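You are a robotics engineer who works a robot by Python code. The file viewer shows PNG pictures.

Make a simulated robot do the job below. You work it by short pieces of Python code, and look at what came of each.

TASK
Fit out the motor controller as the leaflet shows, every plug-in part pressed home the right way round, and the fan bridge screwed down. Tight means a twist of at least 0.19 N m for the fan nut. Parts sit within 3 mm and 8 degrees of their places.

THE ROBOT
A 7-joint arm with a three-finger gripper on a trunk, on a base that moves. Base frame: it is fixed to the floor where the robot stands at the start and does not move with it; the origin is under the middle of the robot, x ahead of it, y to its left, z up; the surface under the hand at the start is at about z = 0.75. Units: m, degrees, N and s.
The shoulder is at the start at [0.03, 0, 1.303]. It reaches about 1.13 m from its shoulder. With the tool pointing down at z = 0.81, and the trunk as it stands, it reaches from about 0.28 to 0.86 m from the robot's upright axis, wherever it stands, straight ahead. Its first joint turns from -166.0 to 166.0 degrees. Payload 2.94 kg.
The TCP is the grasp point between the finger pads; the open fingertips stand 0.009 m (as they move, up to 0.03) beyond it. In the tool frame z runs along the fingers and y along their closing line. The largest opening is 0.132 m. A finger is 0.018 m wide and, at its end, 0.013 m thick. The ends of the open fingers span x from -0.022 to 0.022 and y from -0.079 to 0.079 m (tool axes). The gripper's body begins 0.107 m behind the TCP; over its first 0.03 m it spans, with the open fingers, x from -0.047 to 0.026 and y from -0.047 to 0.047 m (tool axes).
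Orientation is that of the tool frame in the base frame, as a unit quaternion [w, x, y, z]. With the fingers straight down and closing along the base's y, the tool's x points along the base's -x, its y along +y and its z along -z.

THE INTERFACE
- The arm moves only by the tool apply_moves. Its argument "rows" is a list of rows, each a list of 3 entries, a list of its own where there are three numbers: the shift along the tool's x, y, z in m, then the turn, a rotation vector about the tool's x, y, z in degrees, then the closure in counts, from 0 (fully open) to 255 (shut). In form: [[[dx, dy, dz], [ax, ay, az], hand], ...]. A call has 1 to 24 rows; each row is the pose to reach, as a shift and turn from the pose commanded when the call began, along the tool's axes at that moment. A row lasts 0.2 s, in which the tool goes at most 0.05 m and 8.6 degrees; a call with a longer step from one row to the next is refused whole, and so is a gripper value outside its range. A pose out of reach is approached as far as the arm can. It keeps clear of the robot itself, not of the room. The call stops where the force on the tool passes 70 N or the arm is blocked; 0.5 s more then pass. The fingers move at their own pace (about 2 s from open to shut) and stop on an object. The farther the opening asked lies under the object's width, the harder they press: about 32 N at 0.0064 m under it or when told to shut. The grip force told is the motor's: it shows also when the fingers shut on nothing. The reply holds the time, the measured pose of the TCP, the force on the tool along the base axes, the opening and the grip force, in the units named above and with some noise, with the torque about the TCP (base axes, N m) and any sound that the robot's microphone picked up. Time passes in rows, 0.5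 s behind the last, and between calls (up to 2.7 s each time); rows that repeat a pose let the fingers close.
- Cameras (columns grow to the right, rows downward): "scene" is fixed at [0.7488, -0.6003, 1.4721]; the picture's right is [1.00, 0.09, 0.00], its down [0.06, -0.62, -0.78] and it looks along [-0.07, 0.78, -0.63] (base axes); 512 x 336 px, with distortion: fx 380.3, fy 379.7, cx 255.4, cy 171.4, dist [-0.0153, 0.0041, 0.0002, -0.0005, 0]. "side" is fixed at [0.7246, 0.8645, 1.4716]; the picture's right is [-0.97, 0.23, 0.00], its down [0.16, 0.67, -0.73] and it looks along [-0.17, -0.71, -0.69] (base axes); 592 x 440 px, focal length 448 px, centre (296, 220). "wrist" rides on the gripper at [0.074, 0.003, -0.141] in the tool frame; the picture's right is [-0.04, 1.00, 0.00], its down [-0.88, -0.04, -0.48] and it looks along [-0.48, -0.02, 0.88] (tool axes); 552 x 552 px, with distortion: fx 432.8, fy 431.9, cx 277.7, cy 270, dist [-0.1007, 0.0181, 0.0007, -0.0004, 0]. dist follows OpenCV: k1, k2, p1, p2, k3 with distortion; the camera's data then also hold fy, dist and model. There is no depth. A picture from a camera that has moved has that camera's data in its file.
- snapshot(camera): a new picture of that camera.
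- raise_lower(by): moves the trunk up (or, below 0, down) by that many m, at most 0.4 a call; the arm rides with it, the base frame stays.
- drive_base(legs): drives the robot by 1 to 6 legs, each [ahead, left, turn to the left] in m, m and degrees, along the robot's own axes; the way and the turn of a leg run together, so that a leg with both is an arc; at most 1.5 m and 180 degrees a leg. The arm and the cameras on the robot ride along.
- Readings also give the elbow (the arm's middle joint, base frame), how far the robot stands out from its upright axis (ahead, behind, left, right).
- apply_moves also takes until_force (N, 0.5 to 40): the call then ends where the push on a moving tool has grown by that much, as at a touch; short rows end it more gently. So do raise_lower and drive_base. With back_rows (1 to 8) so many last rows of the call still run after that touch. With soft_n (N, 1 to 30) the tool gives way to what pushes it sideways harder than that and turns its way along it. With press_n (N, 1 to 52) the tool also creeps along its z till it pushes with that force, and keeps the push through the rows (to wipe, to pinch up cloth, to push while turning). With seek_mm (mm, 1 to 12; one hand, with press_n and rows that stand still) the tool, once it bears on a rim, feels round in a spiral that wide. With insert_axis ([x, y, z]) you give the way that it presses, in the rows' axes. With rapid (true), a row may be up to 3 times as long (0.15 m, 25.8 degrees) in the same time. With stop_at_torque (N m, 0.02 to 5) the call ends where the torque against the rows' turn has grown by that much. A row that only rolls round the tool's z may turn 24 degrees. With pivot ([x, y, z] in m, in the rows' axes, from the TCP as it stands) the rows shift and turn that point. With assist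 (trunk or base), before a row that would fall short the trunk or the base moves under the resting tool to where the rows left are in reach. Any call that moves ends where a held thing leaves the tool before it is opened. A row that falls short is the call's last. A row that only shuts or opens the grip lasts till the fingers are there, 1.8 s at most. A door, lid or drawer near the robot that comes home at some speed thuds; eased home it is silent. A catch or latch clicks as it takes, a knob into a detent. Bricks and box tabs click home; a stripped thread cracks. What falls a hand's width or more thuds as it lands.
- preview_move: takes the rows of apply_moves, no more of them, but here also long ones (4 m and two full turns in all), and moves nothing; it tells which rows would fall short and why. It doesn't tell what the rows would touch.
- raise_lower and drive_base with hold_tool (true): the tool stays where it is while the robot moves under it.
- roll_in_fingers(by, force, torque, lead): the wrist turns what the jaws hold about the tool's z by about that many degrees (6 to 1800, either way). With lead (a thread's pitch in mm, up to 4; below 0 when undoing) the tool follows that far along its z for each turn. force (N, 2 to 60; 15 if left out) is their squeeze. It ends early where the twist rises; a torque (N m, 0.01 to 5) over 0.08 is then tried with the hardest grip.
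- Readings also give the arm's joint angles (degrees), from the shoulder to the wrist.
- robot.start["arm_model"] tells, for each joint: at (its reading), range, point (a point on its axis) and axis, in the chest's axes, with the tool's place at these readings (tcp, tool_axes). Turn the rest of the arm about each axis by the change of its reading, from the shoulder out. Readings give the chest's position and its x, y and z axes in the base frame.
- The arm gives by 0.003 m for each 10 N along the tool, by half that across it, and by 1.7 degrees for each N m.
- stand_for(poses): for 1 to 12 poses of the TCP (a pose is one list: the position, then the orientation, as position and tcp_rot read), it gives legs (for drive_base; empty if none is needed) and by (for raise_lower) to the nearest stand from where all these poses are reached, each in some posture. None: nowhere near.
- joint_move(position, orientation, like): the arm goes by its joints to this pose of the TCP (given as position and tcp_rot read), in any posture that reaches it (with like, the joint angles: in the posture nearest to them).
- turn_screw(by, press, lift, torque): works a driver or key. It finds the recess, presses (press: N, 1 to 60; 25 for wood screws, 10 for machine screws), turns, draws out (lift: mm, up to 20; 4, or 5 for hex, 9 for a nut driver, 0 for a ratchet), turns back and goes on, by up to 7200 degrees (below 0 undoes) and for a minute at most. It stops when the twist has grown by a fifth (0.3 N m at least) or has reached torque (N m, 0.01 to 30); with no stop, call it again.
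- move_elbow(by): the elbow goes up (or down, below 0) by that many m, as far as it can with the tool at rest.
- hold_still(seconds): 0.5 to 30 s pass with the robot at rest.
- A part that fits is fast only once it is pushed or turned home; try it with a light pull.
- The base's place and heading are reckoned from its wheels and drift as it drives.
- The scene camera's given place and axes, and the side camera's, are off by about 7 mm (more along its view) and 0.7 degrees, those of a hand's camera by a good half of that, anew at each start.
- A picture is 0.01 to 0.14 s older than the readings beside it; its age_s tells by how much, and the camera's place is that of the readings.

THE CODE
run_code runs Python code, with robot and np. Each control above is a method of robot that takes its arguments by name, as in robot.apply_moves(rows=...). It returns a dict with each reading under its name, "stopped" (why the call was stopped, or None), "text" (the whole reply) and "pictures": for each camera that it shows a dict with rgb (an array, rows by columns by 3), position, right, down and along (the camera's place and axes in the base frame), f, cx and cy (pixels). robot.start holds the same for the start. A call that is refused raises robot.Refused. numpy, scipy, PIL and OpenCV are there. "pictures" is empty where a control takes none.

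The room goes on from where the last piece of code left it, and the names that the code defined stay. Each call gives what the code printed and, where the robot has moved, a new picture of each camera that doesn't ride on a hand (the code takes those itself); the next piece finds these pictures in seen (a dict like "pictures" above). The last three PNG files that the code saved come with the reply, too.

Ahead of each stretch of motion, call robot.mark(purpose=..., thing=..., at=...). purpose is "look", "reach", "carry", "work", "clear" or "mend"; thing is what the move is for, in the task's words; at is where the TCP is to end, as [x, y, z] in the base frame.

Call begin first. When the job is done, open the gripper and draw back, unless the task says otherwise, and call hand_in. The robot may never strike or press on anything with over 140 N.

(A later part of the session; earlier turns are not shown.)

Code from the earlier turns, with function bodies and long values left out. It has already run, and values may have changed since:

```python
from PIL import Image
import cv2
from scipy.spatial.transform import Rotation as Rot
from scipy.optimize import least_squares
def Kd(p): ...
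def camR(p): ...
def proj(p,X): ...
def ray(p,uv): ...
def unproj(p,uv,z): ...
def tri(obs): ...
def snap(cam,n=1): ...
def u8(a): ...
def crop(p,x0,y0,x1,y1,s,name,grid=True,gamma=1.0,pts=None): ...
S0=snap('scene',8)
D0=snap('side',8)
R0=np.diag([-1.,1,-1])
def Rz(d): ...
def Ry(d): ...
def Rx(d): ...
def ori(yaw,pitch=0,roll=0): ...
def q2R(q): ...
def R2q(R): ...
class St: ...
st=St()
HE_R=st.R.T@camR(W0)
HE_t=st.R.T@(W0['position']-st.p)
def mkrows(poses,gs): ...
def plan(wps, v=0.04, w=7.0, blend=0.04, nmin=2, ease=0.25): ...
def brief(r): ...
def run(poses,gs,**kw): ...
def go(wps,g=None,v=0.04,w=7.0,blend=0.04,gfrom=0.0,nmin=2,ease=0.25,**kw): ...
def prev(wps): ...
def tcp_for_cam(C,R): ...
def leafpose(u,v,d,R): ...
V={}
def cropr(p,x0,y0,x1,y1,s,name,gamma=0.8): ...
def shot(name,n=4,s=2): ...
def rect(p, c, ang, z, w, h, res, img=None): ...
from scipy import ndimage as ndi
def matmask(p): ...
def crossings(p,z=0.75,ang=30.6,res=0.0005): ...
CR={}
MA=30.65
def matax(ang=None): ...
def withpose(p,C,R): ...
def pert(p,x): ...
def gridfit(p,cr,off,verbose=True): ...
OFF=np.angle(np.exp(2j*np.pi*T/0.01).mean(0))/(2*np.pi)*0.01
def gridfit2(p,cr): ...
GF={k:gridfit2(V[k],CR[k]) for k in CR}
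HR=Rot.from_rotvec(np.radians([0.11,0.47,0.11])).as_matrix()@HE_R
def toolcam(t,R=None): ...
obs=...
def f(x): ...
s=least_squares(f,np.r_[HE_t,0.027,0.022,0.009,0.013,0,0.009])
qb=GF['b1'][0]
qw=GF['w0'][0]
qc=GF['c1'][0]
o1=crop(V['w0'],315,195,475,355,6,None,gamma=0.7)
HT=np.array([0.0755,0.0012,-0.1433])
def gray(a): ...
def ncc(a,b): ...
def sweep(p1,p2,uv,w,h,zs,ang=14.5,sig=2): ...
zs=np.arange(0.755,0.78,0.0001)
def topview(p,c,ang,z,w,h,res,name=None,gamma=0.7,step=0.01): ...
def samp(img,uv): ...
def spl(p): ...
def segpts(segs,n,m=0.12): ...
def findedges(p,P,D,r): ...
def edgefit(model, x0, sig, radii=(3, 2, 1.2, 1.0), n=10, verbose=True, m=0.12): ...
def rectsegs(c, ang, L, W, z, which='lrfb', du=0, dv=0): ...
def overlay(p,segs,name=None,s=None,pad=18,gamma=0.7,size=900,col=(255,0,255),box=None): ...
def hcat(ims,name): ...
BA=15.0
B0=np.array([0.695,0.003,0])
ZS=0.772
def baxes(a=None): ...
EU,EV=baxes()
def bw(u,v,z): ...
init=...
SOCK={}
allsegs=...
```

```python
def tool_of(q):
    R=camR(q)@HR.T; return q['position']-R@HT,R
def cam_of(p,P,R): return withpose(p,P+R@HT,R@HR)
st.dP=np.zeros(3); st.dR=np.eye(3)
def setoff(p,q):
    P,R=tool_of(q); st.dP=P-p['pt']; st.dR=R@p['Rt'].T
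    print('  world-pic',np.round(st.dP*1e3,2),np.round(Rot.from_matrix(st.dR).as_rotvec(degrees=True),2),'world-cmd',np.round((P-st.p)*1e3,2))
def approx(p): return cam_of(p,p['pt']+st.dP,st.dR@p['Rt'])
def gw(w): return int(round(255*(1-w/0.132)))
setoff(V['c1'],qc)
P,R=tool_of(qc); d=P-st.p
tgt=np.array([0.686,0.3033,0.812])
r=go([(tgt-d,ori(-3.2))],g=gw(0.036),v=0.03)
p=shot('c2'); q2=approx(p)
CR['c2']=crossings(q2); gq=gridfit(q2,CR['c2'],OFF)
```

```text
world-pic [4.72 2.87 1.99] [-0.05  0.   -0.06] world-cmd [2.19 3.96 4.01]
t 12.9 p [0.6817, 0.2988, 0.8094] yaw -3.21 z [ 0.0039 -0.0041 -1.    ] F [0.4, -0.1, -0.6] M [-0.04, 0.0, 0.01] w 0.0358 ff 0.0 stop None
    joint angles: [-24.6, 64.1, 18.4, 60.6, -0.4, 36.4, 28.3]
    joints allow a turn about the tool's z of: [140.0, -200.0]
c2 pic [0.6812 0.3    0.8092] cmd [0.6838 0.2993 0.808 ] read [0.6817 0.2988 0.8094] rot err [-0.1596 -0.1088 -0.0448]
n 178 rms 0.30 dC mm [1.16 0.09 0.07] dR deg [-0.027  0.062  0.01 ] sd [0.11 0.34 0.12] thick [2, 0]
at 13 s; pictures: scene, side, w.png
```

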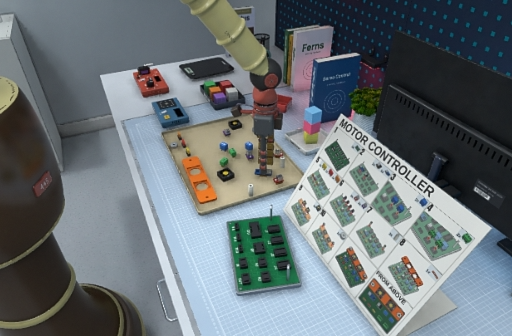

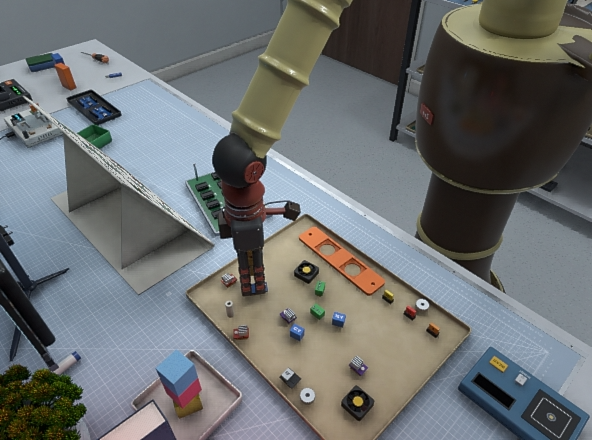

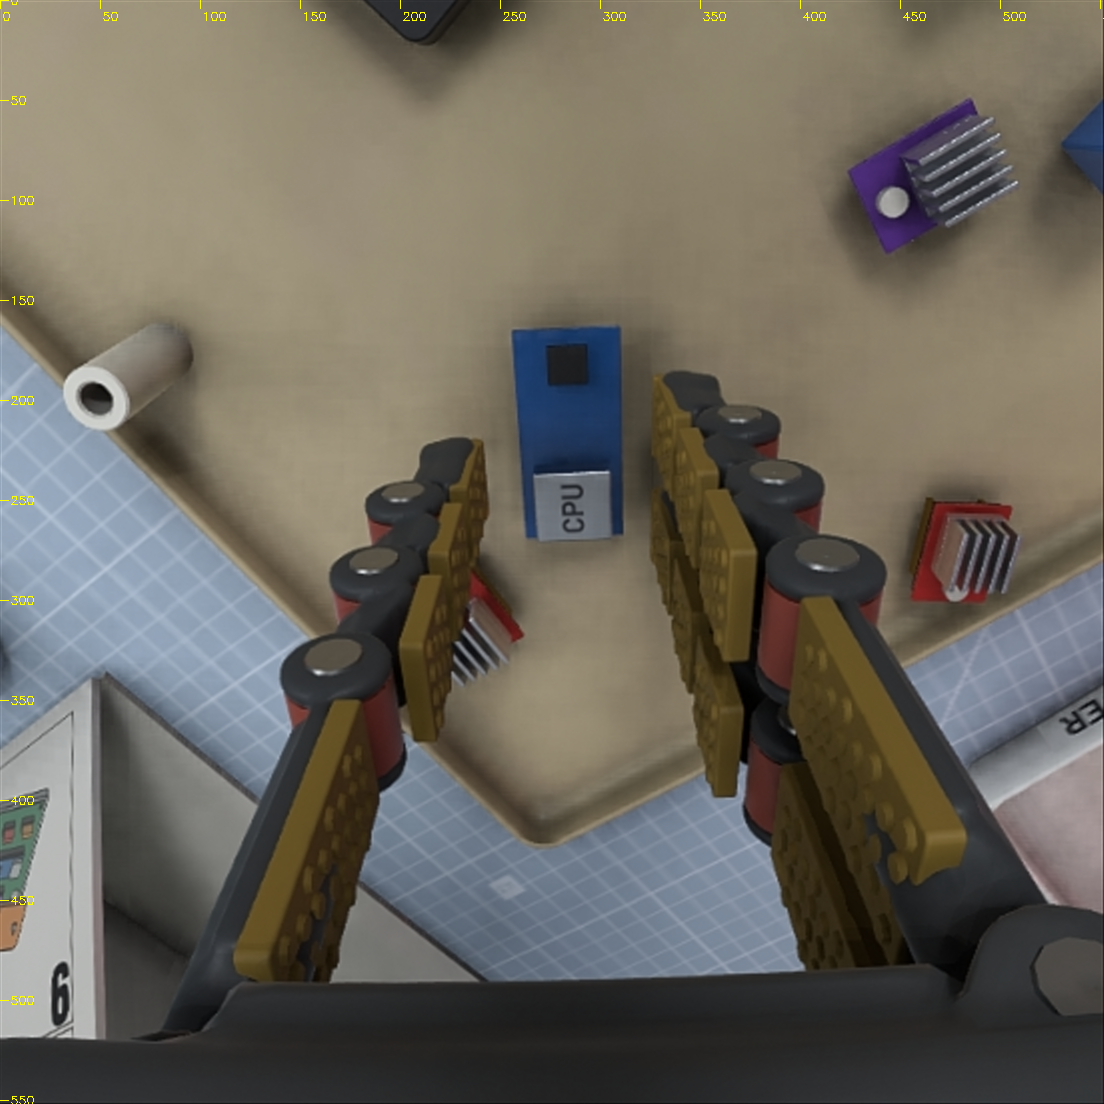

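```python
GF['c2']=gq[:3]; q2=gq[0]; setoff(V['c2'],q2)
# CPU: v direction = tool yaw - 90
m=lambda x:[(q,rectsegs(x[:2],x[2],x[3],x[4],x[5],'rfb')) for q in (qc,q2)]
c1=np.array([(266,154),(305.5,148.3),(315.3,228.5),(278.5,233.7)]); c2=np.array([(256.2,165.5),(310.2,162.8),(311.5,266.8),(263,269)])
for a,b in zip(c1,c2): print(tri([(qc,a),(q2,b)]))
print('shield',tri([(qc,(279,207.3)),(q2,(267.3,236.8))]),tri([(qc,(307.3,203.5)),(q2,(305.3,235.5))]))
print('spacer top',tri([(qc,(117.7,191.2)),(q2,(48,198.7))]))
print('purple pot',tri([(qc,(402.3,91.3)),(q2,(446,100.7))]))
for a,b in [((384.5,81),(424,86)),((403.5,110.5),(443.5,127)),((426.5,50.7),(485.5,49))]: print('purple',tri([(qc,a),(q2,b)]))
hcat([crop(q2,410,35,525,140,6,None,gamma=0.7),crop(q2,440,235,530,320,7,None,gamma=0.7)],'a.png')
hcat([crop(q2,215,150,355,300,6,None,gamma=0.7),crop(qc,375,40,455,120,8,None,gamma=0.7)],'b.png')
```

```text
world-pic [5.72 2.9  1.98] [-0.08  0.07 -0.04] world-cmd [3.08 3.57 3.19]
(array([0.6573, 0.2936, 0.7703]), [array([ 0.2, -0. ]), array([-0.2,  0. ])])
(array([0.6581, 0.3167, 0.7721]), [array([ 0.2, -0.2]), array([-0.2,  0.2])])
(array([0.7107, 0.314 , 0.7669]), [array([ 0.1, -0.1]), array([-0.2,  0.1])])
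(array([0.71  , 0.2902, 0.7659]), [array([ 0.1, -0. ]), array([-0.1,  0. ])])
shield (array([0.6905, 0.2946, 0.7718]), [array([ 0.3, -0. ]), array([-0.3,  0. ])]) (array([0.6906, 0.312 , 0.774 ]), [array([ 0.3, -0.1]), array([-0.4,  0.2])])
spacer top (array([0.6564, 0.2083, 0.7891]), [array([0.1, 0.2]), array([-0.2, -0.3])])
purple pot (array([0.6383, 0.3759, 0.7652]), [array([0., 0.]), array([ 0. , -0.1])])
purple (array([0.6316, 0.3671, 0.7628]), [array([0.1, 0.7]), array([-0. , -0.9])])
purple (array([0.6494, 0.376 , 0.7635]), [array([-0. ,  0.3]), array([ 0.1, -0.4])])
purple (array([0.619 , 0.3905, 0.7671]), [array([-0.1, -0.2]), array([0. , 0.3])])
at 13 s; pictures: a.png, b.png
```

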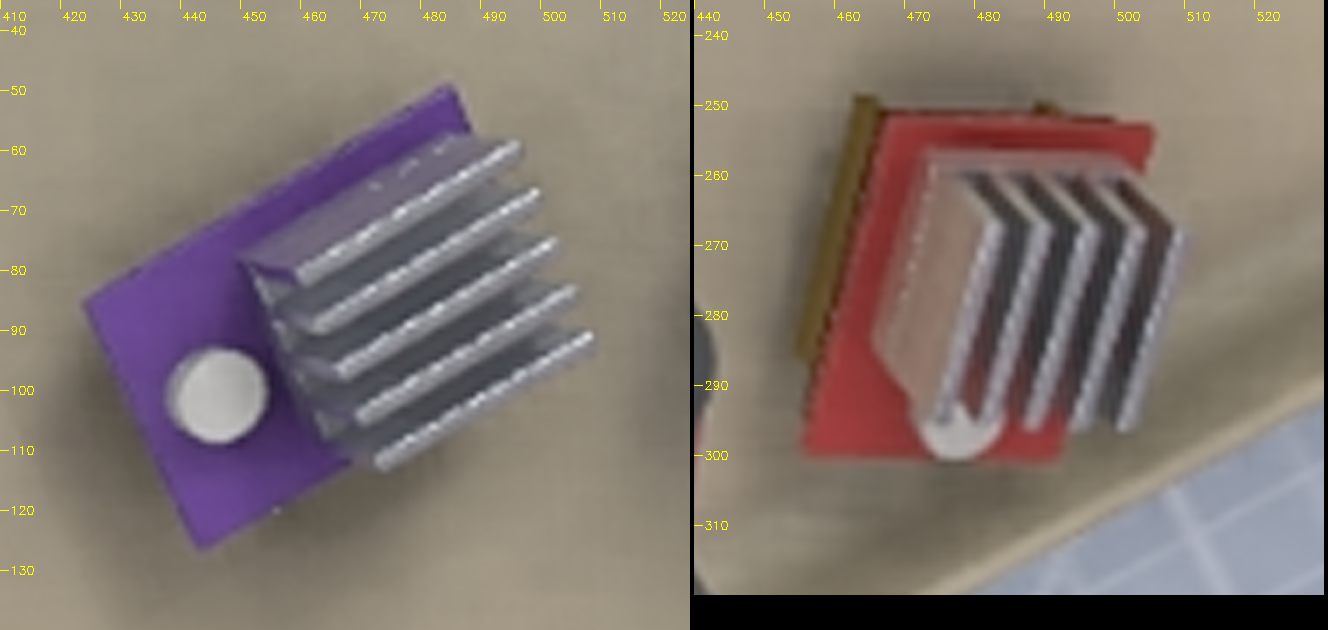

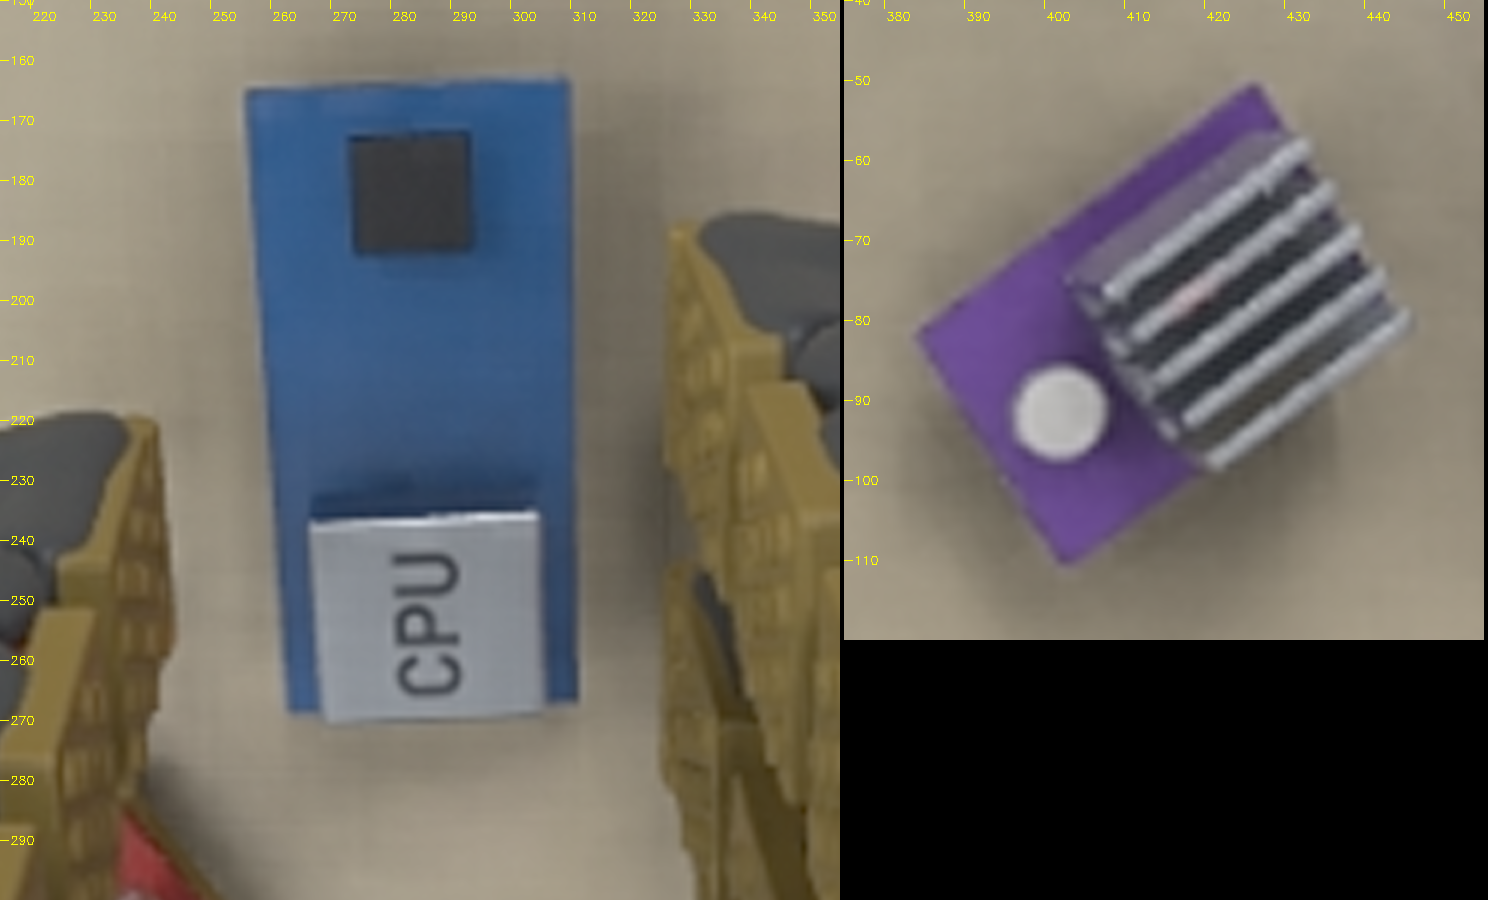

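```python
# known world points
postR=tri([(qb,(142.3,383.3)),(qw,(359.0,345.8))])[0]
postL=unproj(qb,(453.3,369.7),postR[2])[0]
scrR=unproj(qb,(122.4,191.4),0.7653)[0]; scrL=unproj(qb,(454.6,173.8),0.7653)[0]
print(postR,postL,scrR,scrL)
D1=snap('side',8); S1=snap('scene',8)
hcat([crop(D0,180,155,280,240,9,None,gamma=0.7),crop(S0,220,198,310,298,8,None,gamma=0.7)],'a.png')
print(proj(D0,[postR,postL,scrR,scrL]),proj(S0,[postR,postL,scrR,scrL]))
crop(S0,155,105,310,220,9,'b.png',gamma=0.8)
```

```text
[ 0.7698 -0.0761  0.8142] [0.721  0.1068 0.8142] [ 0.6684 -0.1074  0.7653] [0.6171 0.0828 0.7653]
[[189.5422 161.3175]
 [217.4001 206.1346]
 [230.7504 164.2831]
 [262.991  208.2039]] [[287.2623 258.084 ]
 [269.8731 198.9514]
 [239.2783 280.3283]
 [228.6929 216.6331]]
at 13 s; pictures: a.png, b.png
```

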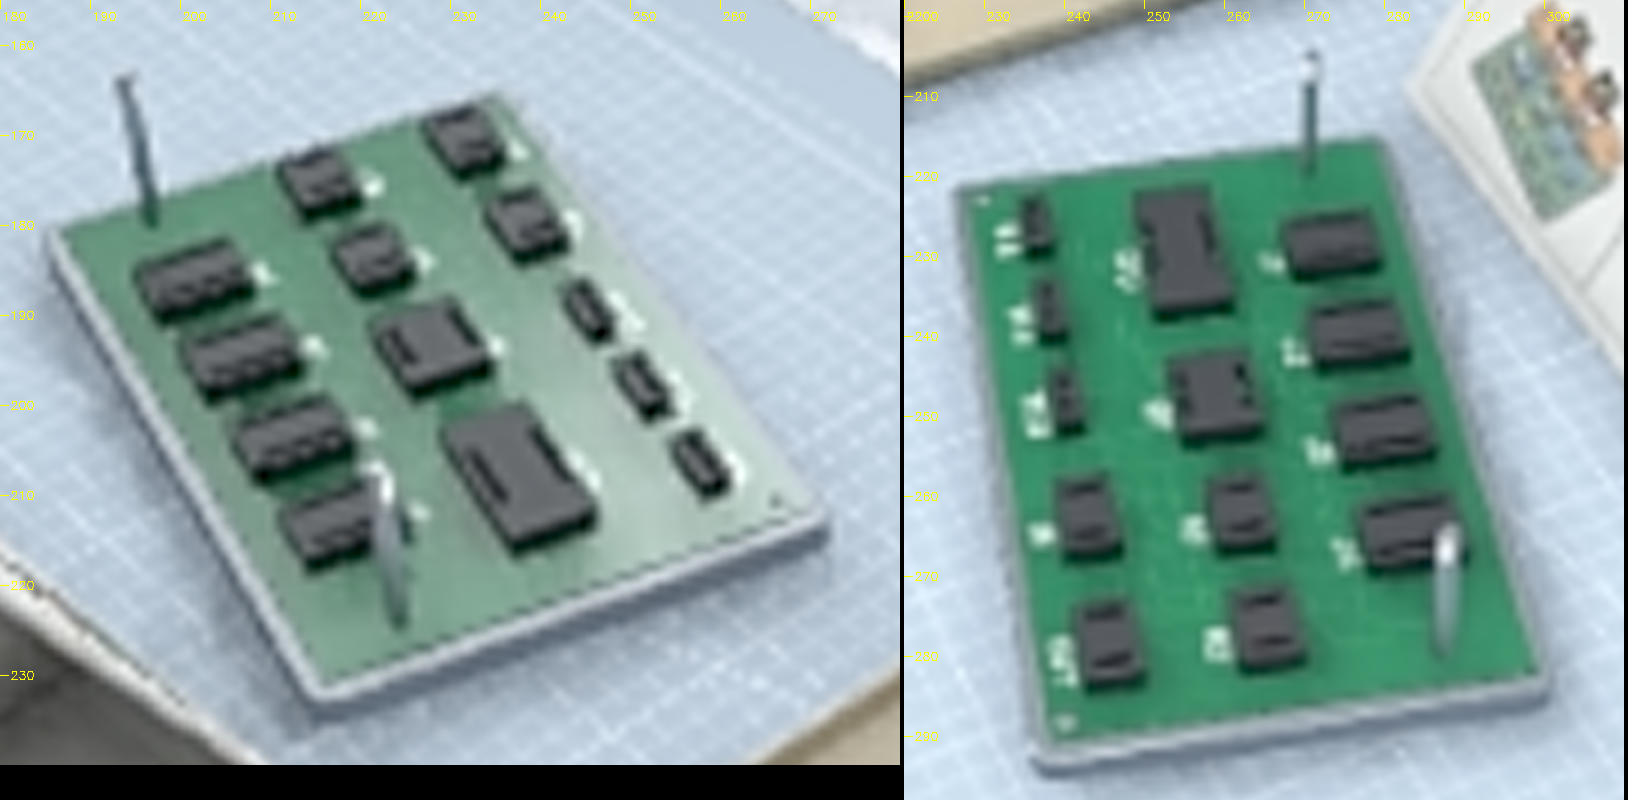

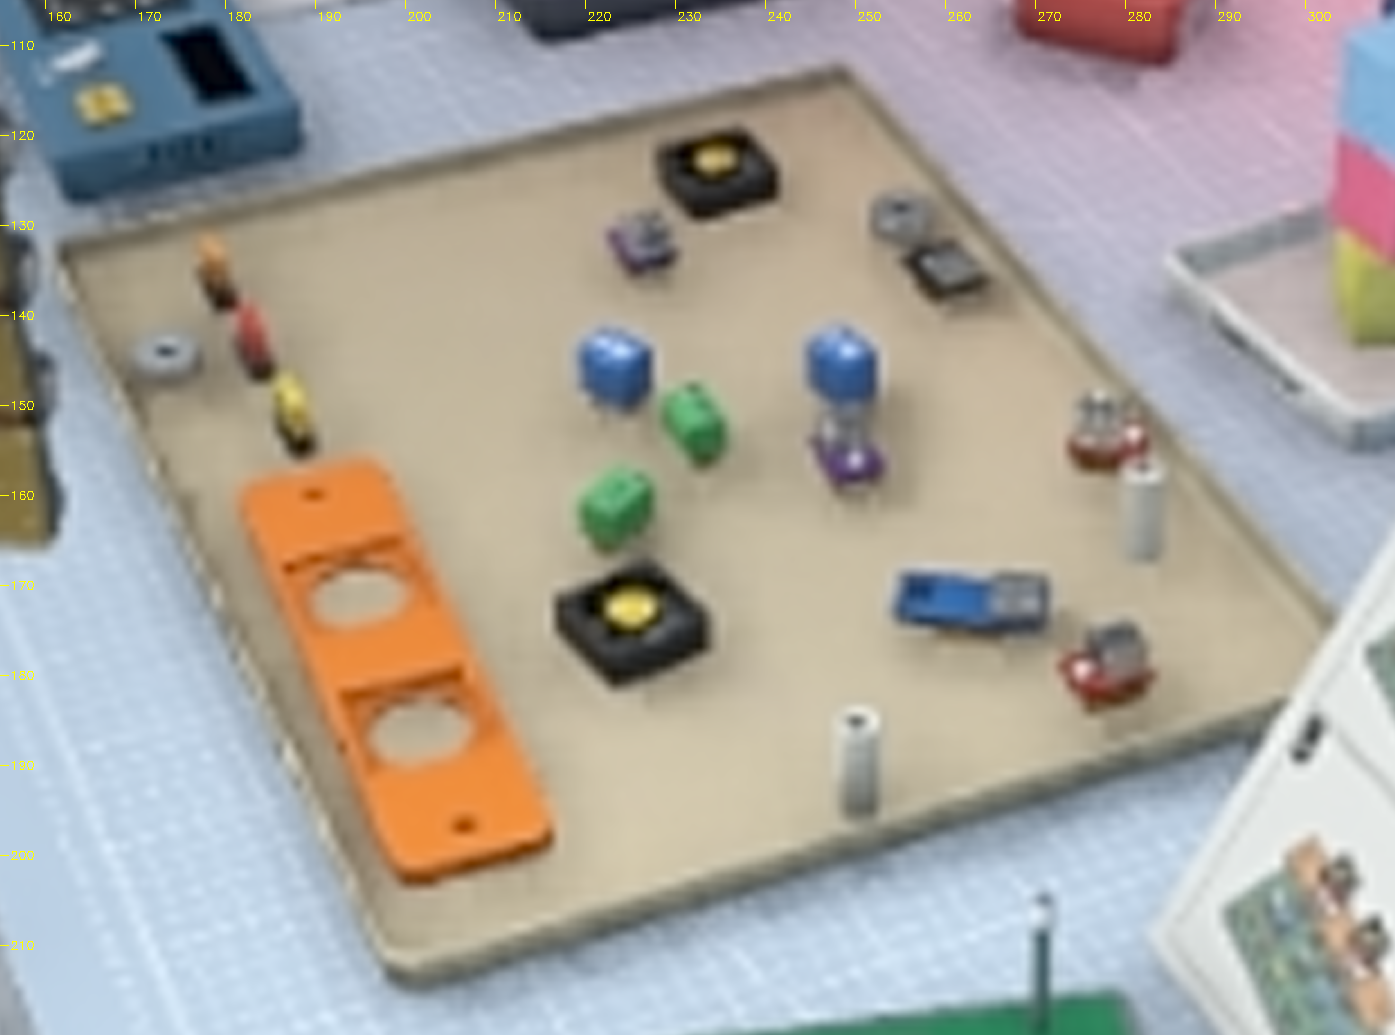

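```python
PT={'postR':{'b1':(142.3,383.3),'w0':(359.0,345.8),'D':(193.7,163.8),'S':(287.9,264.3)},
'postL':{'b1':(453.3,369.7),'D':(221.5,207.2),'S':(270.9,205.0)},
'scrR':{'b1':(122.4,191.4),'w0':(330.3,254.6),'S':(240.2,288.2)},
'scrL':{'b1':(454.6,173.8),'D':(266.3,210.6),'S':(229.7,223.1)},
'spa':{'c1':(117.7,191.2),'c2':(48,198.7),'D':(259.0,243.0),'S':(250.2,185.1)},
'spb':{'D':(228.4,303.1),'S':(282.3,156.5)},
'fana':{'D':(306.2,269.2),'S':(225.1,172.6)},'fanb':{'D':(357.4,400.9),'S':(234.4,122.7)},
'nuta':{'D':(422.0,303.7),'S':(173.5,144.1)},'nutb':{'D':(307.0,394.4),'S':(255.0,128.1)},
'bh1':{'D':(309.9,233.8),'S':(206.4,196.6)},'bh2':{'D':(372.4,283.2),'S':(189.8,159.9)},
'ppot':{'c1':(402.3,91.3),'c2':(446,100.7),'S':(250.0,156.1)},
'rpot':{'c1':(247.8,260),'D':(231.7,276.2),'S':(275.1,179.4)},
'chip':{'c1':(287.5,165.0),'c2':(283.6,182.3),'D':(263.0,286.2)},
'cpu1':{'c1':(266,154),'c2':(256.2,165.0),'D':(266.0,281.6)},
'cpu2':{'c1':(305.5,148.3),'c2':(309.9,162.8),'D':(267.3,289.8)},
'cpu3':{'c1':(315.3,228.5),'c2':(311.3,267.0),'D':(241.5,293.4)},
}
cams={k:GF[k][0] for k in ['b1','w0','c1','c2']}; cams['D']=D0; cams['S']=S0
GRID={k:GF[k][1:3] for k in ['c1','c2']}
def bundle(cams,free,PT,GRID):
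    names=list(PT); X0=np.array([tri([(cams[c],uv) for c,uv in PT[n].items()])[0] for n in names])
    def get(x): 
        cs=dict(cams)
        for i,c in enumerate(free): cs[c]=pert(cams[c],x[6*i:6*i+6])
        return cs,X0+x[6*len(free):].reshape(-1,3)
    def f(x):
        cs,X=get(x); e=[]
        for n,P in zip(names,X):
            for c,uv in PT[n].items(): e+=list((proj(cs[c],P)[0]-uv)/0.3)
        for c,(G,uv) in GRID.items(): e+=list(((proj(cs[c],G)-uv)/0.8).ravel())
        for i,c in enumerate(free): e+=list(x[6*i:6*i+3]/0.01)+list(x[6*i+3:6*i+6]/0.015)
        return np.array(e)
    s=least_squares(f,np.zeros(6*len(free)+3*len(names)),loss='soft_l1',x_scale=0.001); cs,X=get(s.x)
    for i,c in enumerate(free): print(c,np.round(s.x[6*i:6*i+3]*1e3,2),np.round(np.degrees(s.x[6*i+3:6*i+6]),3))
    return cs,dict(zip(names,X))
cs,XP=bundle(cams,['D','S'],PT,{})
def crossings_far(p,box,res=0.001,z=0.75):
    eu,ev=matax(); c=eu*(box[0]+box[1])/2+ev*(box[2]+box[3])/2; w=box[1]-box[0]; h=box[3]-box[2]
    m=matmask(p); g=rect(p,c,MA,z,w,h,res,np.log(p['rgb'][...,0]+1.0)); mm=rect(p,c,MA,z,w,h,res,m.astype(np.float32))>0.99
    mm=ndi.binary_erosion(mm,iterations=7)
    gx=-ndi.gaussian_filter(g,(8,1.3),order=(0,2)); gy=-ndi.gaussian_filter(g,(1.3,8),order=(2,0)); H,W=g.shape
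    G=[];Pm=[]
    for I in range(-100,120):
        if I%5!=2: continue
        for J in range(45,130,5):
            u=I*0.01+OFF[0]; v=J*0.01+OFF[1]; x=int(round((u-c@eu)/res+W/2)); y=int(round(-(v-c@ev)/res+H/2))
            if x<9 or y<9 or x>W-10 or y>H-10 or not mm[y,x]: continue
            x1=x-4+np.argmax(gx[y,x-4:x+5]); y1=y-4+np.argmax(gy[y-4:y+5,x]); a0,a1,a2=gx[y,x1-1:x1+2]; b0,b1,b2=gy[y1-1:y1+2,x]
            if a1<max(a0,a2) or b1<max(b0,b2) or min(a1,b1)<0.002: continue
            xx=x1+0.5*(a0-a2)/(a0-2*a1+a2); yy=y1+0.5*(b0-b2)/(b0-2*b1+b2)
            Pm.append(c+eu*(xx-W/2)*res-ev*(yy-H/2)*res+[0,0,z]); G.append(u*eu+v*ev+[0,0,z])
    return np.array(G),proj(p,np.array(Pm))
for it in range(2):
    for c in 'DS':
        GRID[c]=crossings_far(cs[c],(-0.45,0.85,0.46,1.1)); e=proj(cs[c],GRID[c][0])-GRID[c][1]; print(c,len(e),np.median(np.abs(e),0))
    cs,XP=bundle(cs,['D','S','c1','c2'],PT,GRID)
for n,P in XP.items(): print(n,P,{c:np.round(proj(cs[c],P)[0]-uv,1).tolist() for c,uv in PT[n].items()})
```

```text
D [ 4.09  5.67 -0.34] [-0.571 -0.407 -0.09 ]
S [ 1.1   9.42 -0.28] [0.536 0.233 0.238]
D 87 [0.1769 0.497 ]
S 40 [0.3279 0.2048]
D [-2.74 -1.67  1.93] [ 0.149 -0.015  0.225]
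S [ 0.57 -1.79  3.44] [-0.067 -0.04   0.069]
c1 [ 0.    0.11 -0.02] [-0.016 -0.001 -0.005]
c2 [-0.04 -0.25  0.02] [ 0.041 -0.003  0.024]
D 90 [0.3247 0.3747]
S 38 [0.1087 0.0483]
D [ 4.13 -1.68  1.26] [ 0.125  0.229 -0.101]
S [-0.08  0.15  0.17] [-0.014  0.002 -0.01 ]
c1 [ 0.01 -0.02  0.01] [0.003 0.002 0.001]
c2 [ 0.02 -0.03  0.01] [0.005 0.003 0.003]
postR [ 0.7689 -0.0758  0.8153] {'b1': [-0.0, -0.1], 'w0': [0.5, 0.1], 'D': [0.1, -0.5], 'S': [0.2, 0.5]}
postL [0.7201 0.1059 0.8155] {'b1': [-0.0, 0.1], 'D': [0.3, 0.2], 'S': [-0.1, -0.0]}
scrR [ 0.6687 -0.1076  0.7645] {'b1': [0.1, -0.0], 'w0': [-0.3, -0.0], 'S': [0.1, -0.3]}
scrL [0.6173 0.0833 0.7642] {'b1': [-0.0, 0.0], 'D': [0.4, 0.0], 'S': [0.2, -0.1]}
spa [0.6564 0.2084 0.7895] {'c1': [0.1, 0.3], 'c2': [-0.1, -0.2], 'D': [-0.0, 0.1], 'S': [-0.1, -0.0]}
spb [0.739  0.3492 0.7914] {'D': [-0.2, 0.0], 'S': [-0.3, -0.0]}
fana [0.5725 0.2841 0.7678] {'D': [-0.1, 0.0], 'S': [-0.1, -0.0]}
fanb [0.561  0.5719 0.7676] {'D': [0.1, -0.0], 'S': [0.2, 0.0]}
nuta [0.3779 0.4198 0.7669] {'D': [-0.1, 0.0], 'S': [-0.1, -0.1]}
nutb [0.6374 0.5424 0.7677] {'D': [-0.0, 0.0], 'S': [-0.0, -0.0]}
bh1 [0.5367 0.1801 0.7616] {'D': [0.1, -0.0], 'S': [0.1, 0.0]}
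bh2 [0.4501 0.3458 0.761 ] {'D': [0.0, -0.0], 'S': [0.0, 0.0]}
ppot [0.6381 0.3756 0.7662] {'c1': [-0.2, 0.0], 'c2': [0.2, -0.0], 'S': [0.1, 0.2]}
rpot [0.7238 0.2666 0.7676] {'c1': [-0.0, 0.0], 'D': [0.2, 0.2], 'S': [0.1, -0.1]}
chip [0.6674 0.3044 0.7655] {'c1': [0.1, -0.1], 'c2': [-0.1, 0.0], 'D': [-0.4, -0.1]}
cpu1 [0.6587 0.293  0.7637] {'c1': [0.1, -0.0], 'c2': [-0.0, -0.0], 'D': [-0.1, -0.0]}
cpu2 [0.6594 0.3167 0.7665] {'c1': [0.1, -0.0], 'c2': [-0.1, 0.1], 'D': [0.4, 0.1]}
cpu3 [0.7107 0.3139 0.767 ] {'c1': [-0.0, 0.0], 'c2': [-0.0, 0.0], 'D': [0.2, 0.1]}
at 13 s; pictures: none, as the robot has not moved
```

```python
for it in range(2):
    for c in 'DS':
        G,uv=crossings_far(cs[c],(-0.45,0.85,0.46,1.1)); e=proj(cs[c],G)-uv; k=np.linalg.norm(e,axis=1)<(0.9 if it==0 else 0.5); GRID[c]=(G[k],uv[k]); print(c,len(e),k.sum(),np.median(np.abs(e),0))
    cs,XP=bundle(cs,['D','S','c1','c2'],{k:v for k,v in PT.items() if not k.startswith('cpu')},GRID)
for n,P in XP.items(): print(n,P)
DC,SC,qc,q2=cs['D'],cs['S'],cs['c1'],cs['c2']
m=lambda x:[(q,rectsegs(x[:2],x[2],x[3],x[4],x[5],'lrfb')) for q in (qc,q2)]+[(DC,rectsegs(x[:2],x[2],x[3],x[4],x[5],'f'))]*2+[(SC,rectsegs(x[:2],x[2],x[3],x[4],x[5],'b'))]
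m=lambda x:[(q,rectsegs(x[:2],x[2],x[3],x[4],x[5],'lfb')) for q in (qc,q2)]+[(DC,rectsegs(x[:2],x[2],x[3],x[4],x[5],'f'))]*2+[(SC,rectsegs(x[:2],x[2],x[3],x[4],x[5],'b'))]
# v points to base +y side here (ang 86.8): u = +x (shield end 'r'), 'l' is the near end
x=edgefit(m,[0.6853,0.3034,86.8,0.052,0.024,0.764],[.002,.002,2,.0003,.001,.003],radii=(1.5,1,1)); print(x)
segs=rectsegs(x[:2],x[2],x[3],x[4],x[5])
hcat([overlay(DC,segs,pad=8,size=600),overlay(SC,segs,pad=8,size=600),overlay(q2,segs,size=600)],'a.png')
hcat([crop(DC,236,276,274,302,20,None,gamma=0.7),crop(SC,250,162,288,188,20,None,gamma=0.7)],'b.png')
P,R=tool_of(q2); print(P,R, st.p)
```

```text
D 101 101 [0.1191 0.1064]
S 38 38 [0.1057 0.0597]
D [ 1.91 -0.42  0.35] [ 0.028  0.106 -0.038]
S [-0.07  0.02 -0.01] [-0.    -0.001 -0.007]
c1 [-0.   -0.03 -0.  ] [ 0.003 -0.001  0.002]
c2 [0.01 0.16 0.02] [-0.024  0.004 -0.016]
D 102 101 [0.1063 0.0639]
S 39 39 [0.1126 0.0679]
D [0.06 0.02 0.11] [ 0.003  0.004 -0.002]
S [ 0.09 -0.01  0.1 ] [-0.003  0.006  0.002]
c1 [-0.  0. -0.] [-0. -0. -0.]
c2 [0. 0. 0.] [-0.  0. -0.]
postR [ 0.7689 -0.0758  0.8153]
postL [0.7201 0.1059 0.8155]
scrR [ 0.6687 -0.1076  0.7645]
scrL [0.6173 0.0833 0.7643]
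spa [0.6564 0.2084 0.7895]
spb [0.7393 0.3491 0.7915]
fana [0.5726 0.284  0.768 ]
fanb [0.5613 0.5717 0.7677]
nuta [0.3779 0.4196 0.7671]
nutb [0.6376 0.5423 0.7678]
bh1 [0.5368 0.1799 0.7618]
bh2 [0.4502 0.3457 0.7612]
ppot [0.6381 0.3755 0.7664]
rpot [0.7238 0.2666 0.7676]
chip [0.6673 0.3045 0.7657]
  edges 90 of 90 med 0.16 out 5
[ 0.685   0.3035 86.614   0.052   0.024   0.7651]
[0.6869 0.3029 0.8112] [[-0.9984  0.0572  0.0007]
 [ 0.0572  0.9984 -0.0038]
 [-0.0009 -0.0037 -1.    ]] [0.6838 0.2993 0.808 ]
at 13 s; pictures: a.png, b.png
```

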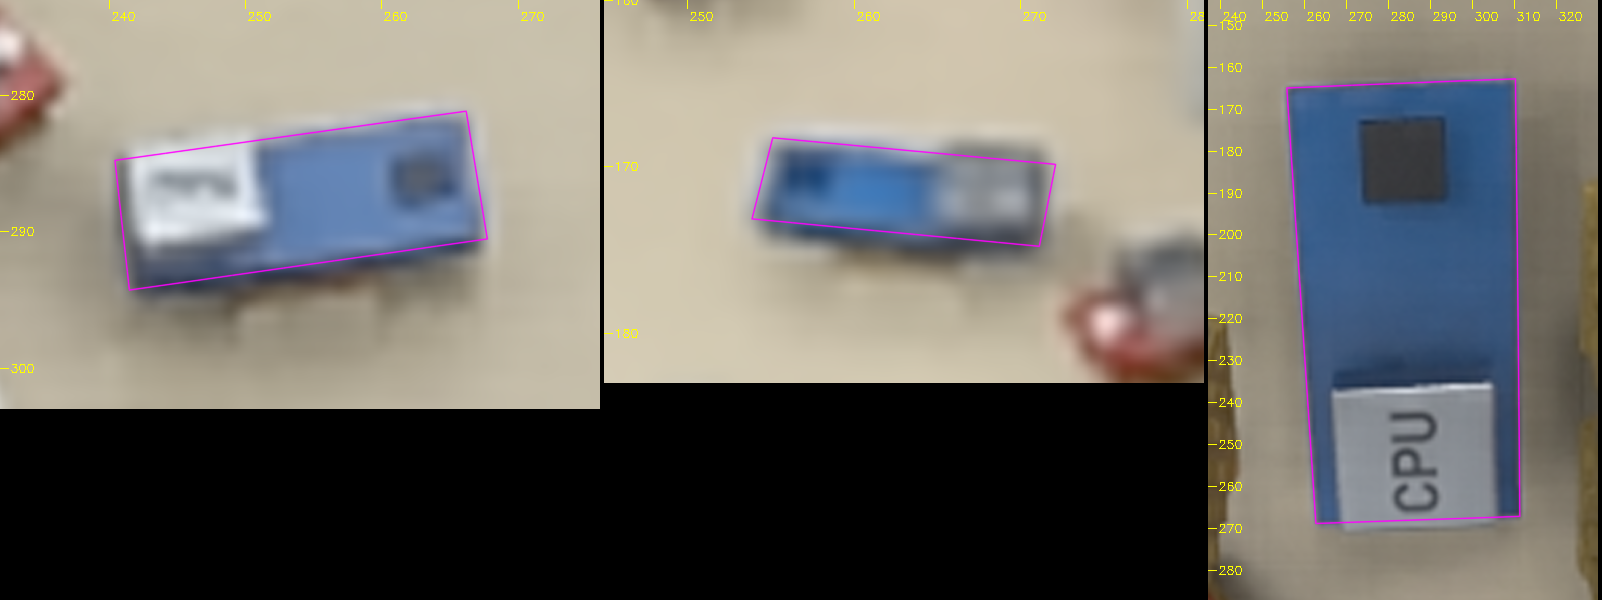

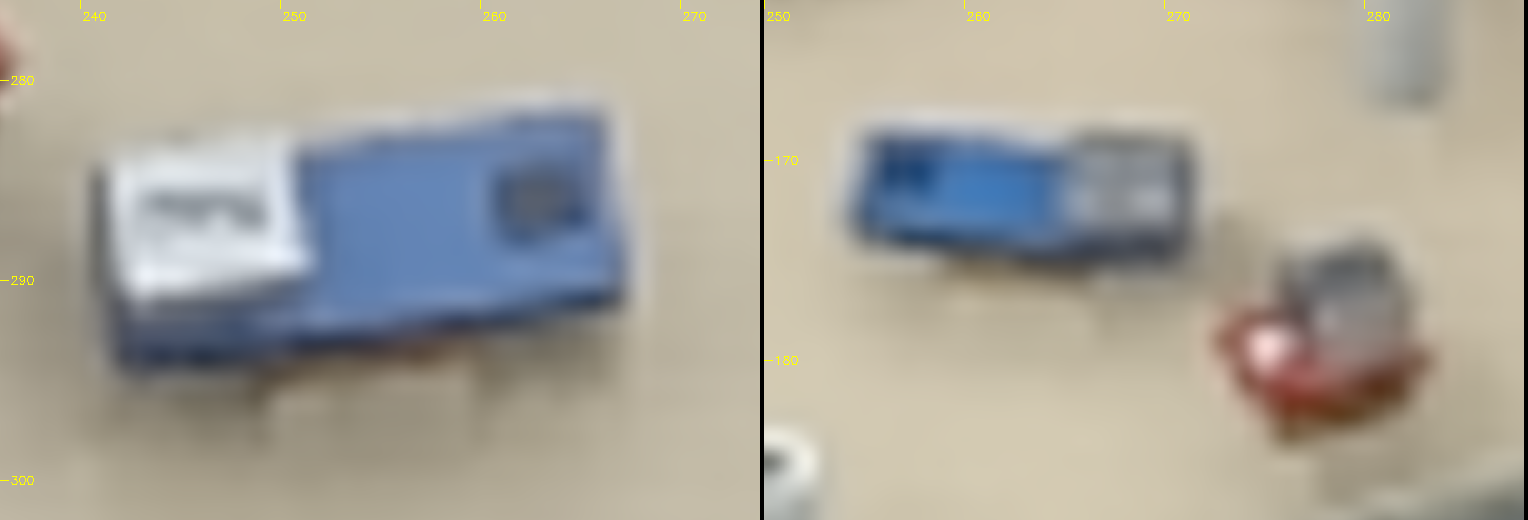

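```python
TIP=0.0298
def anchor(q):
    P,R=tool_of(q); st.oP=P-st.p; st.oR=R@st.R.T
def W(P,R): return (np.array(P,float)-st.oP, st.oR.T@R)
GF['c1']=(qc,)+tuple(GF['c1'][1:]); GF['c2']=(q2,)+tuple(GF['c2'][1:])
setoff(V['c2'],q2); anchor(q2)
tg=[0.6853,0.3035,0.760+TIP]
robot.mark(purpose='reach',thing='CPU module',at=tg)
r=go([W(tg,ori(-3.3))],v=0.008,until_force=8)
p=shot('c3'); q3=approx(p); CR['c3']=crossings(q3); gq=gridfit(q3,CR['c3'],OFF); print(tool_of(gq[0])[0])
```

```text
world-pic [5.7  2.84 2.01] [-0.06  0.07 -0.03] world-cmd [3.05 3.52 3.23]
t 14.3 p [0.6814, 0.2988, 0.7875] yaw -3.32 z [ 0.0001  0.002  -1.    ] F [0.2, 1.4, 0.6] M [-0.01, -0.01, 0.0] w 0.0358 ff 0.1 stop None
    joint angles: [-24.6, 66.5, 18.5, 58.9, 0.3, 35.6, 27.7]
    joints allow a turn about the tool's z of: [140.0, -200.0]
c3 pic [0.6806 0.3007 0.7874] cmd [0.6822 0.3    0.7866] read [0.6814 0.2988 0.7875] rot err [-0.0004 -0.0549 -0.2045]
n 123 rms 0.32 dC mm [-1.32  0.34  0.57] dR deg [ 0.06  -0.088  0.101] sd [0.16 0.45 0.17] thick [2, 0]
[0.6852 0.3042 0.7901]
at 14 s; pictures: scene, side, w.png
```

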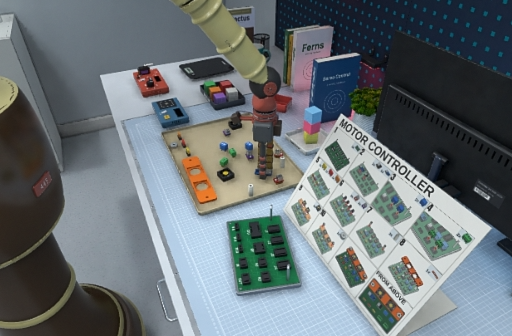

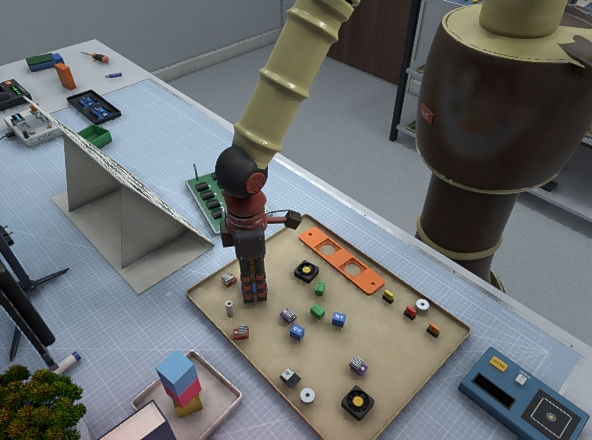

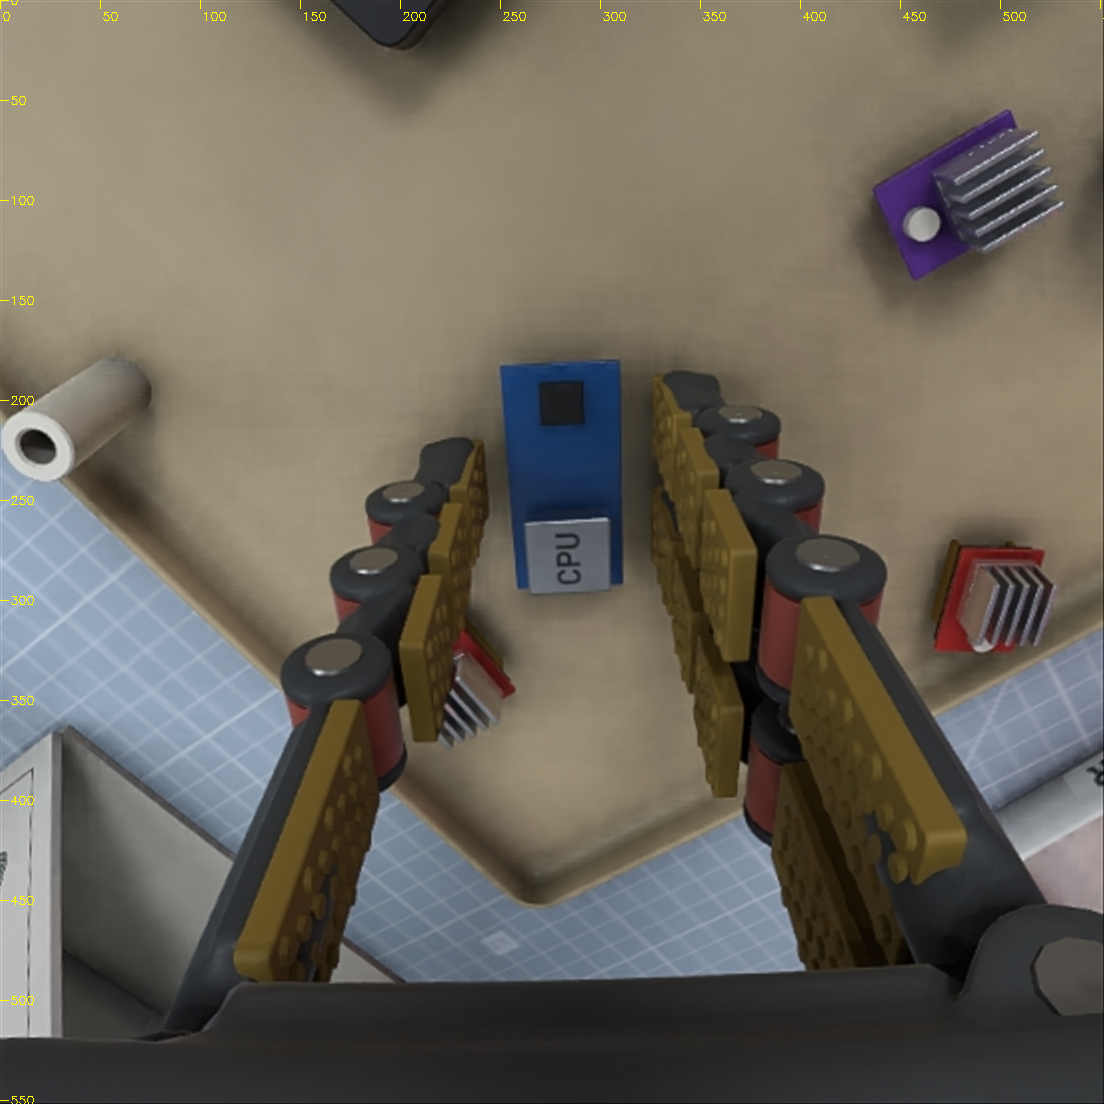

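```python
GF['c3']=gq[:3]
def grip(w,n=1):
    g=gw(w) if w>0 else 255
    return run([(st.p.copy(),st.R.copy())]*n,[g]*n)
r=grip(0.016)
p=shot('c4',s=0)
def tc(p): return withpose(p,HT,HR)   # camera in the tool frame
# "hand frame": tool frame turned so that z is up: x_h=-x_t, y_h=y_t, z_h=-z_t (equal to base axes at yaw 0)
def hc(p): return withpose(p,R0@HT,R0@HR)
for k in ('c3','c4'):
    q=hc(V[k]); x=edgefit(lambda x:[(q,rectsegs(x[:2],x[2],x[3],x[4],x[5],'lfb' if k=='c3' else 'l')+[(a,a+(b-a)*0.2) for a,b in rectsegs(x[:2],x[2],x[3],x[4],x[5],'f')]+[(b+(a-b)*0.08,b) for a,b in rectsegs(x[:2],x[2],x[3],x[4],x[5],'fb')])],[0,0,90,0.052,0.024,-0.026],[.002,.002,2,.0001,.0001,.002]); print(x)
    o=overlay(q,rectsegs(x[:2],x[2],x[3],x[4],x[5]),box=(210,165,360,315),gamma=0.7,size=800)
    if k=='c3': o3=o
hcat([o3,o],'a.png')
```

```text
t 16.2 p [0.6809, 0.2991, 0.7877] yaw -3.32 z [-0.0001 -0.002  -1.    ] F [0.6, 0.5, 0.2] M [-0.01, -0.01, 0.02] w 0.0238 ff 31.3 stop None
    mean force: [-0.09, -0.1, -0.07]
    joint angles: [-24.6, 66.4, 18.5, 59.0, 0.2, 35.8, 27.8]
    joints allow a turn about the tool's z of: [140.0, -200.0]
c4 pic [0.6802 0.2995 0.7885] cmd [0.6822 0.3    0.7866] read [0.6809 0.2991 0.7877] rot err [-0.1615  0.0356 -0.0667]
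  edges 60 of 60 med 0.10 out 0
[-0.0003 -0.0007 90.0799  0.052   0.024  -0.025 ]
  edges 39 of 40 med 0.07 out 0
[ 0.0001 -0.     89.6633  0.052   0.024  -0.0266]
at 16 s; pictures: scene, side, a.png
```

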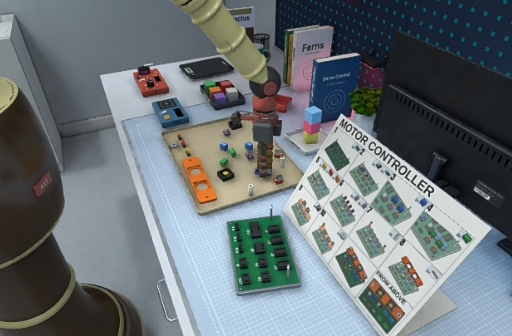

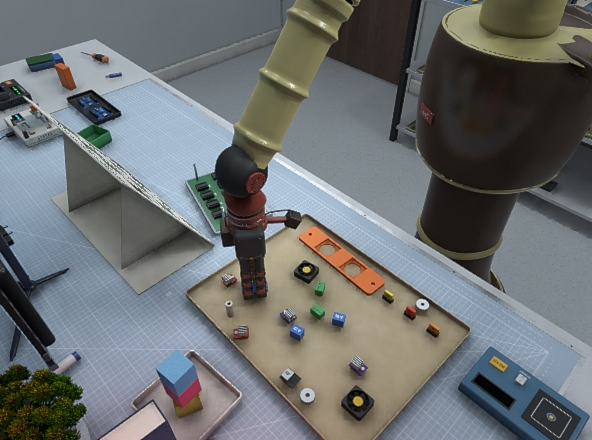

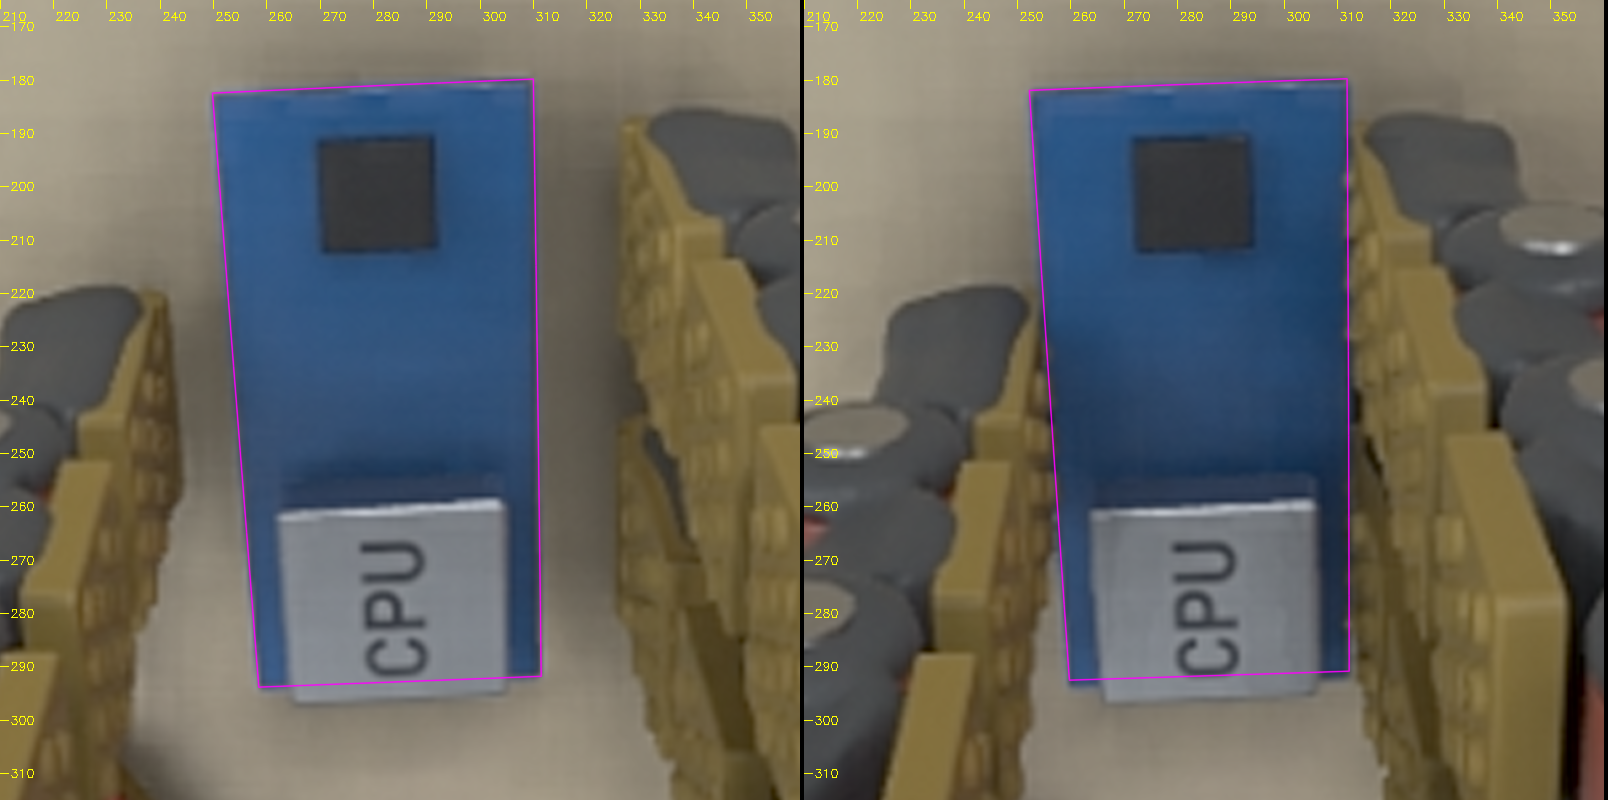

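```python
SU={k:np.array([(np.r_[x[:2],0]-B0)@EU,(np.r_[x[:2],0]-B0)@EV]) for k,x in SOCK.items()}
tg=bw(*SU['cpu'],0.821)
robot.mark(purpose='carry',thing='CPU module',at=[float(a) for a in bw(*SU['cpu'],0.80)])
st.oR=np.eye(3); st.oP=np.array([0.002,0.002,0.003])
r=go([(st.p+[0,0,0.055],st.R),(np.array([0.675,0.24,0.878]),ori(20)),(np.array([0.668,0.10,0.878]),ori(90)),W(tg+[0,0,0.025],ori(105)),W(tg,ori(105))],blend=0.025)
p=shot('c5')
```

```text
t 21.6 p [0.681, 0.0617, 0.8192] yaw 105.11 z [ 0.002 -0.004 -1.   ] F [0.3, 0.3, -1.0] M [-0.03, -0.03, 0.01] w 0.0238 ff 30.8 stop None
    joint angles: [-5.4, 54.2, 25.3, 71.6, -0.3, 28.4, -99.4]
    joints allow a turn about the tool's z of: [270.0, -70.0]
c5 pic [0.6801 0.0612 0.8194] cmd [0.6814 0.0614 0.818 ] read [0.681  0.0617 0.8192] rot err [-0.304  -0.2169  0.0204]
at 22 s; pictures: scene, side, w.png
```

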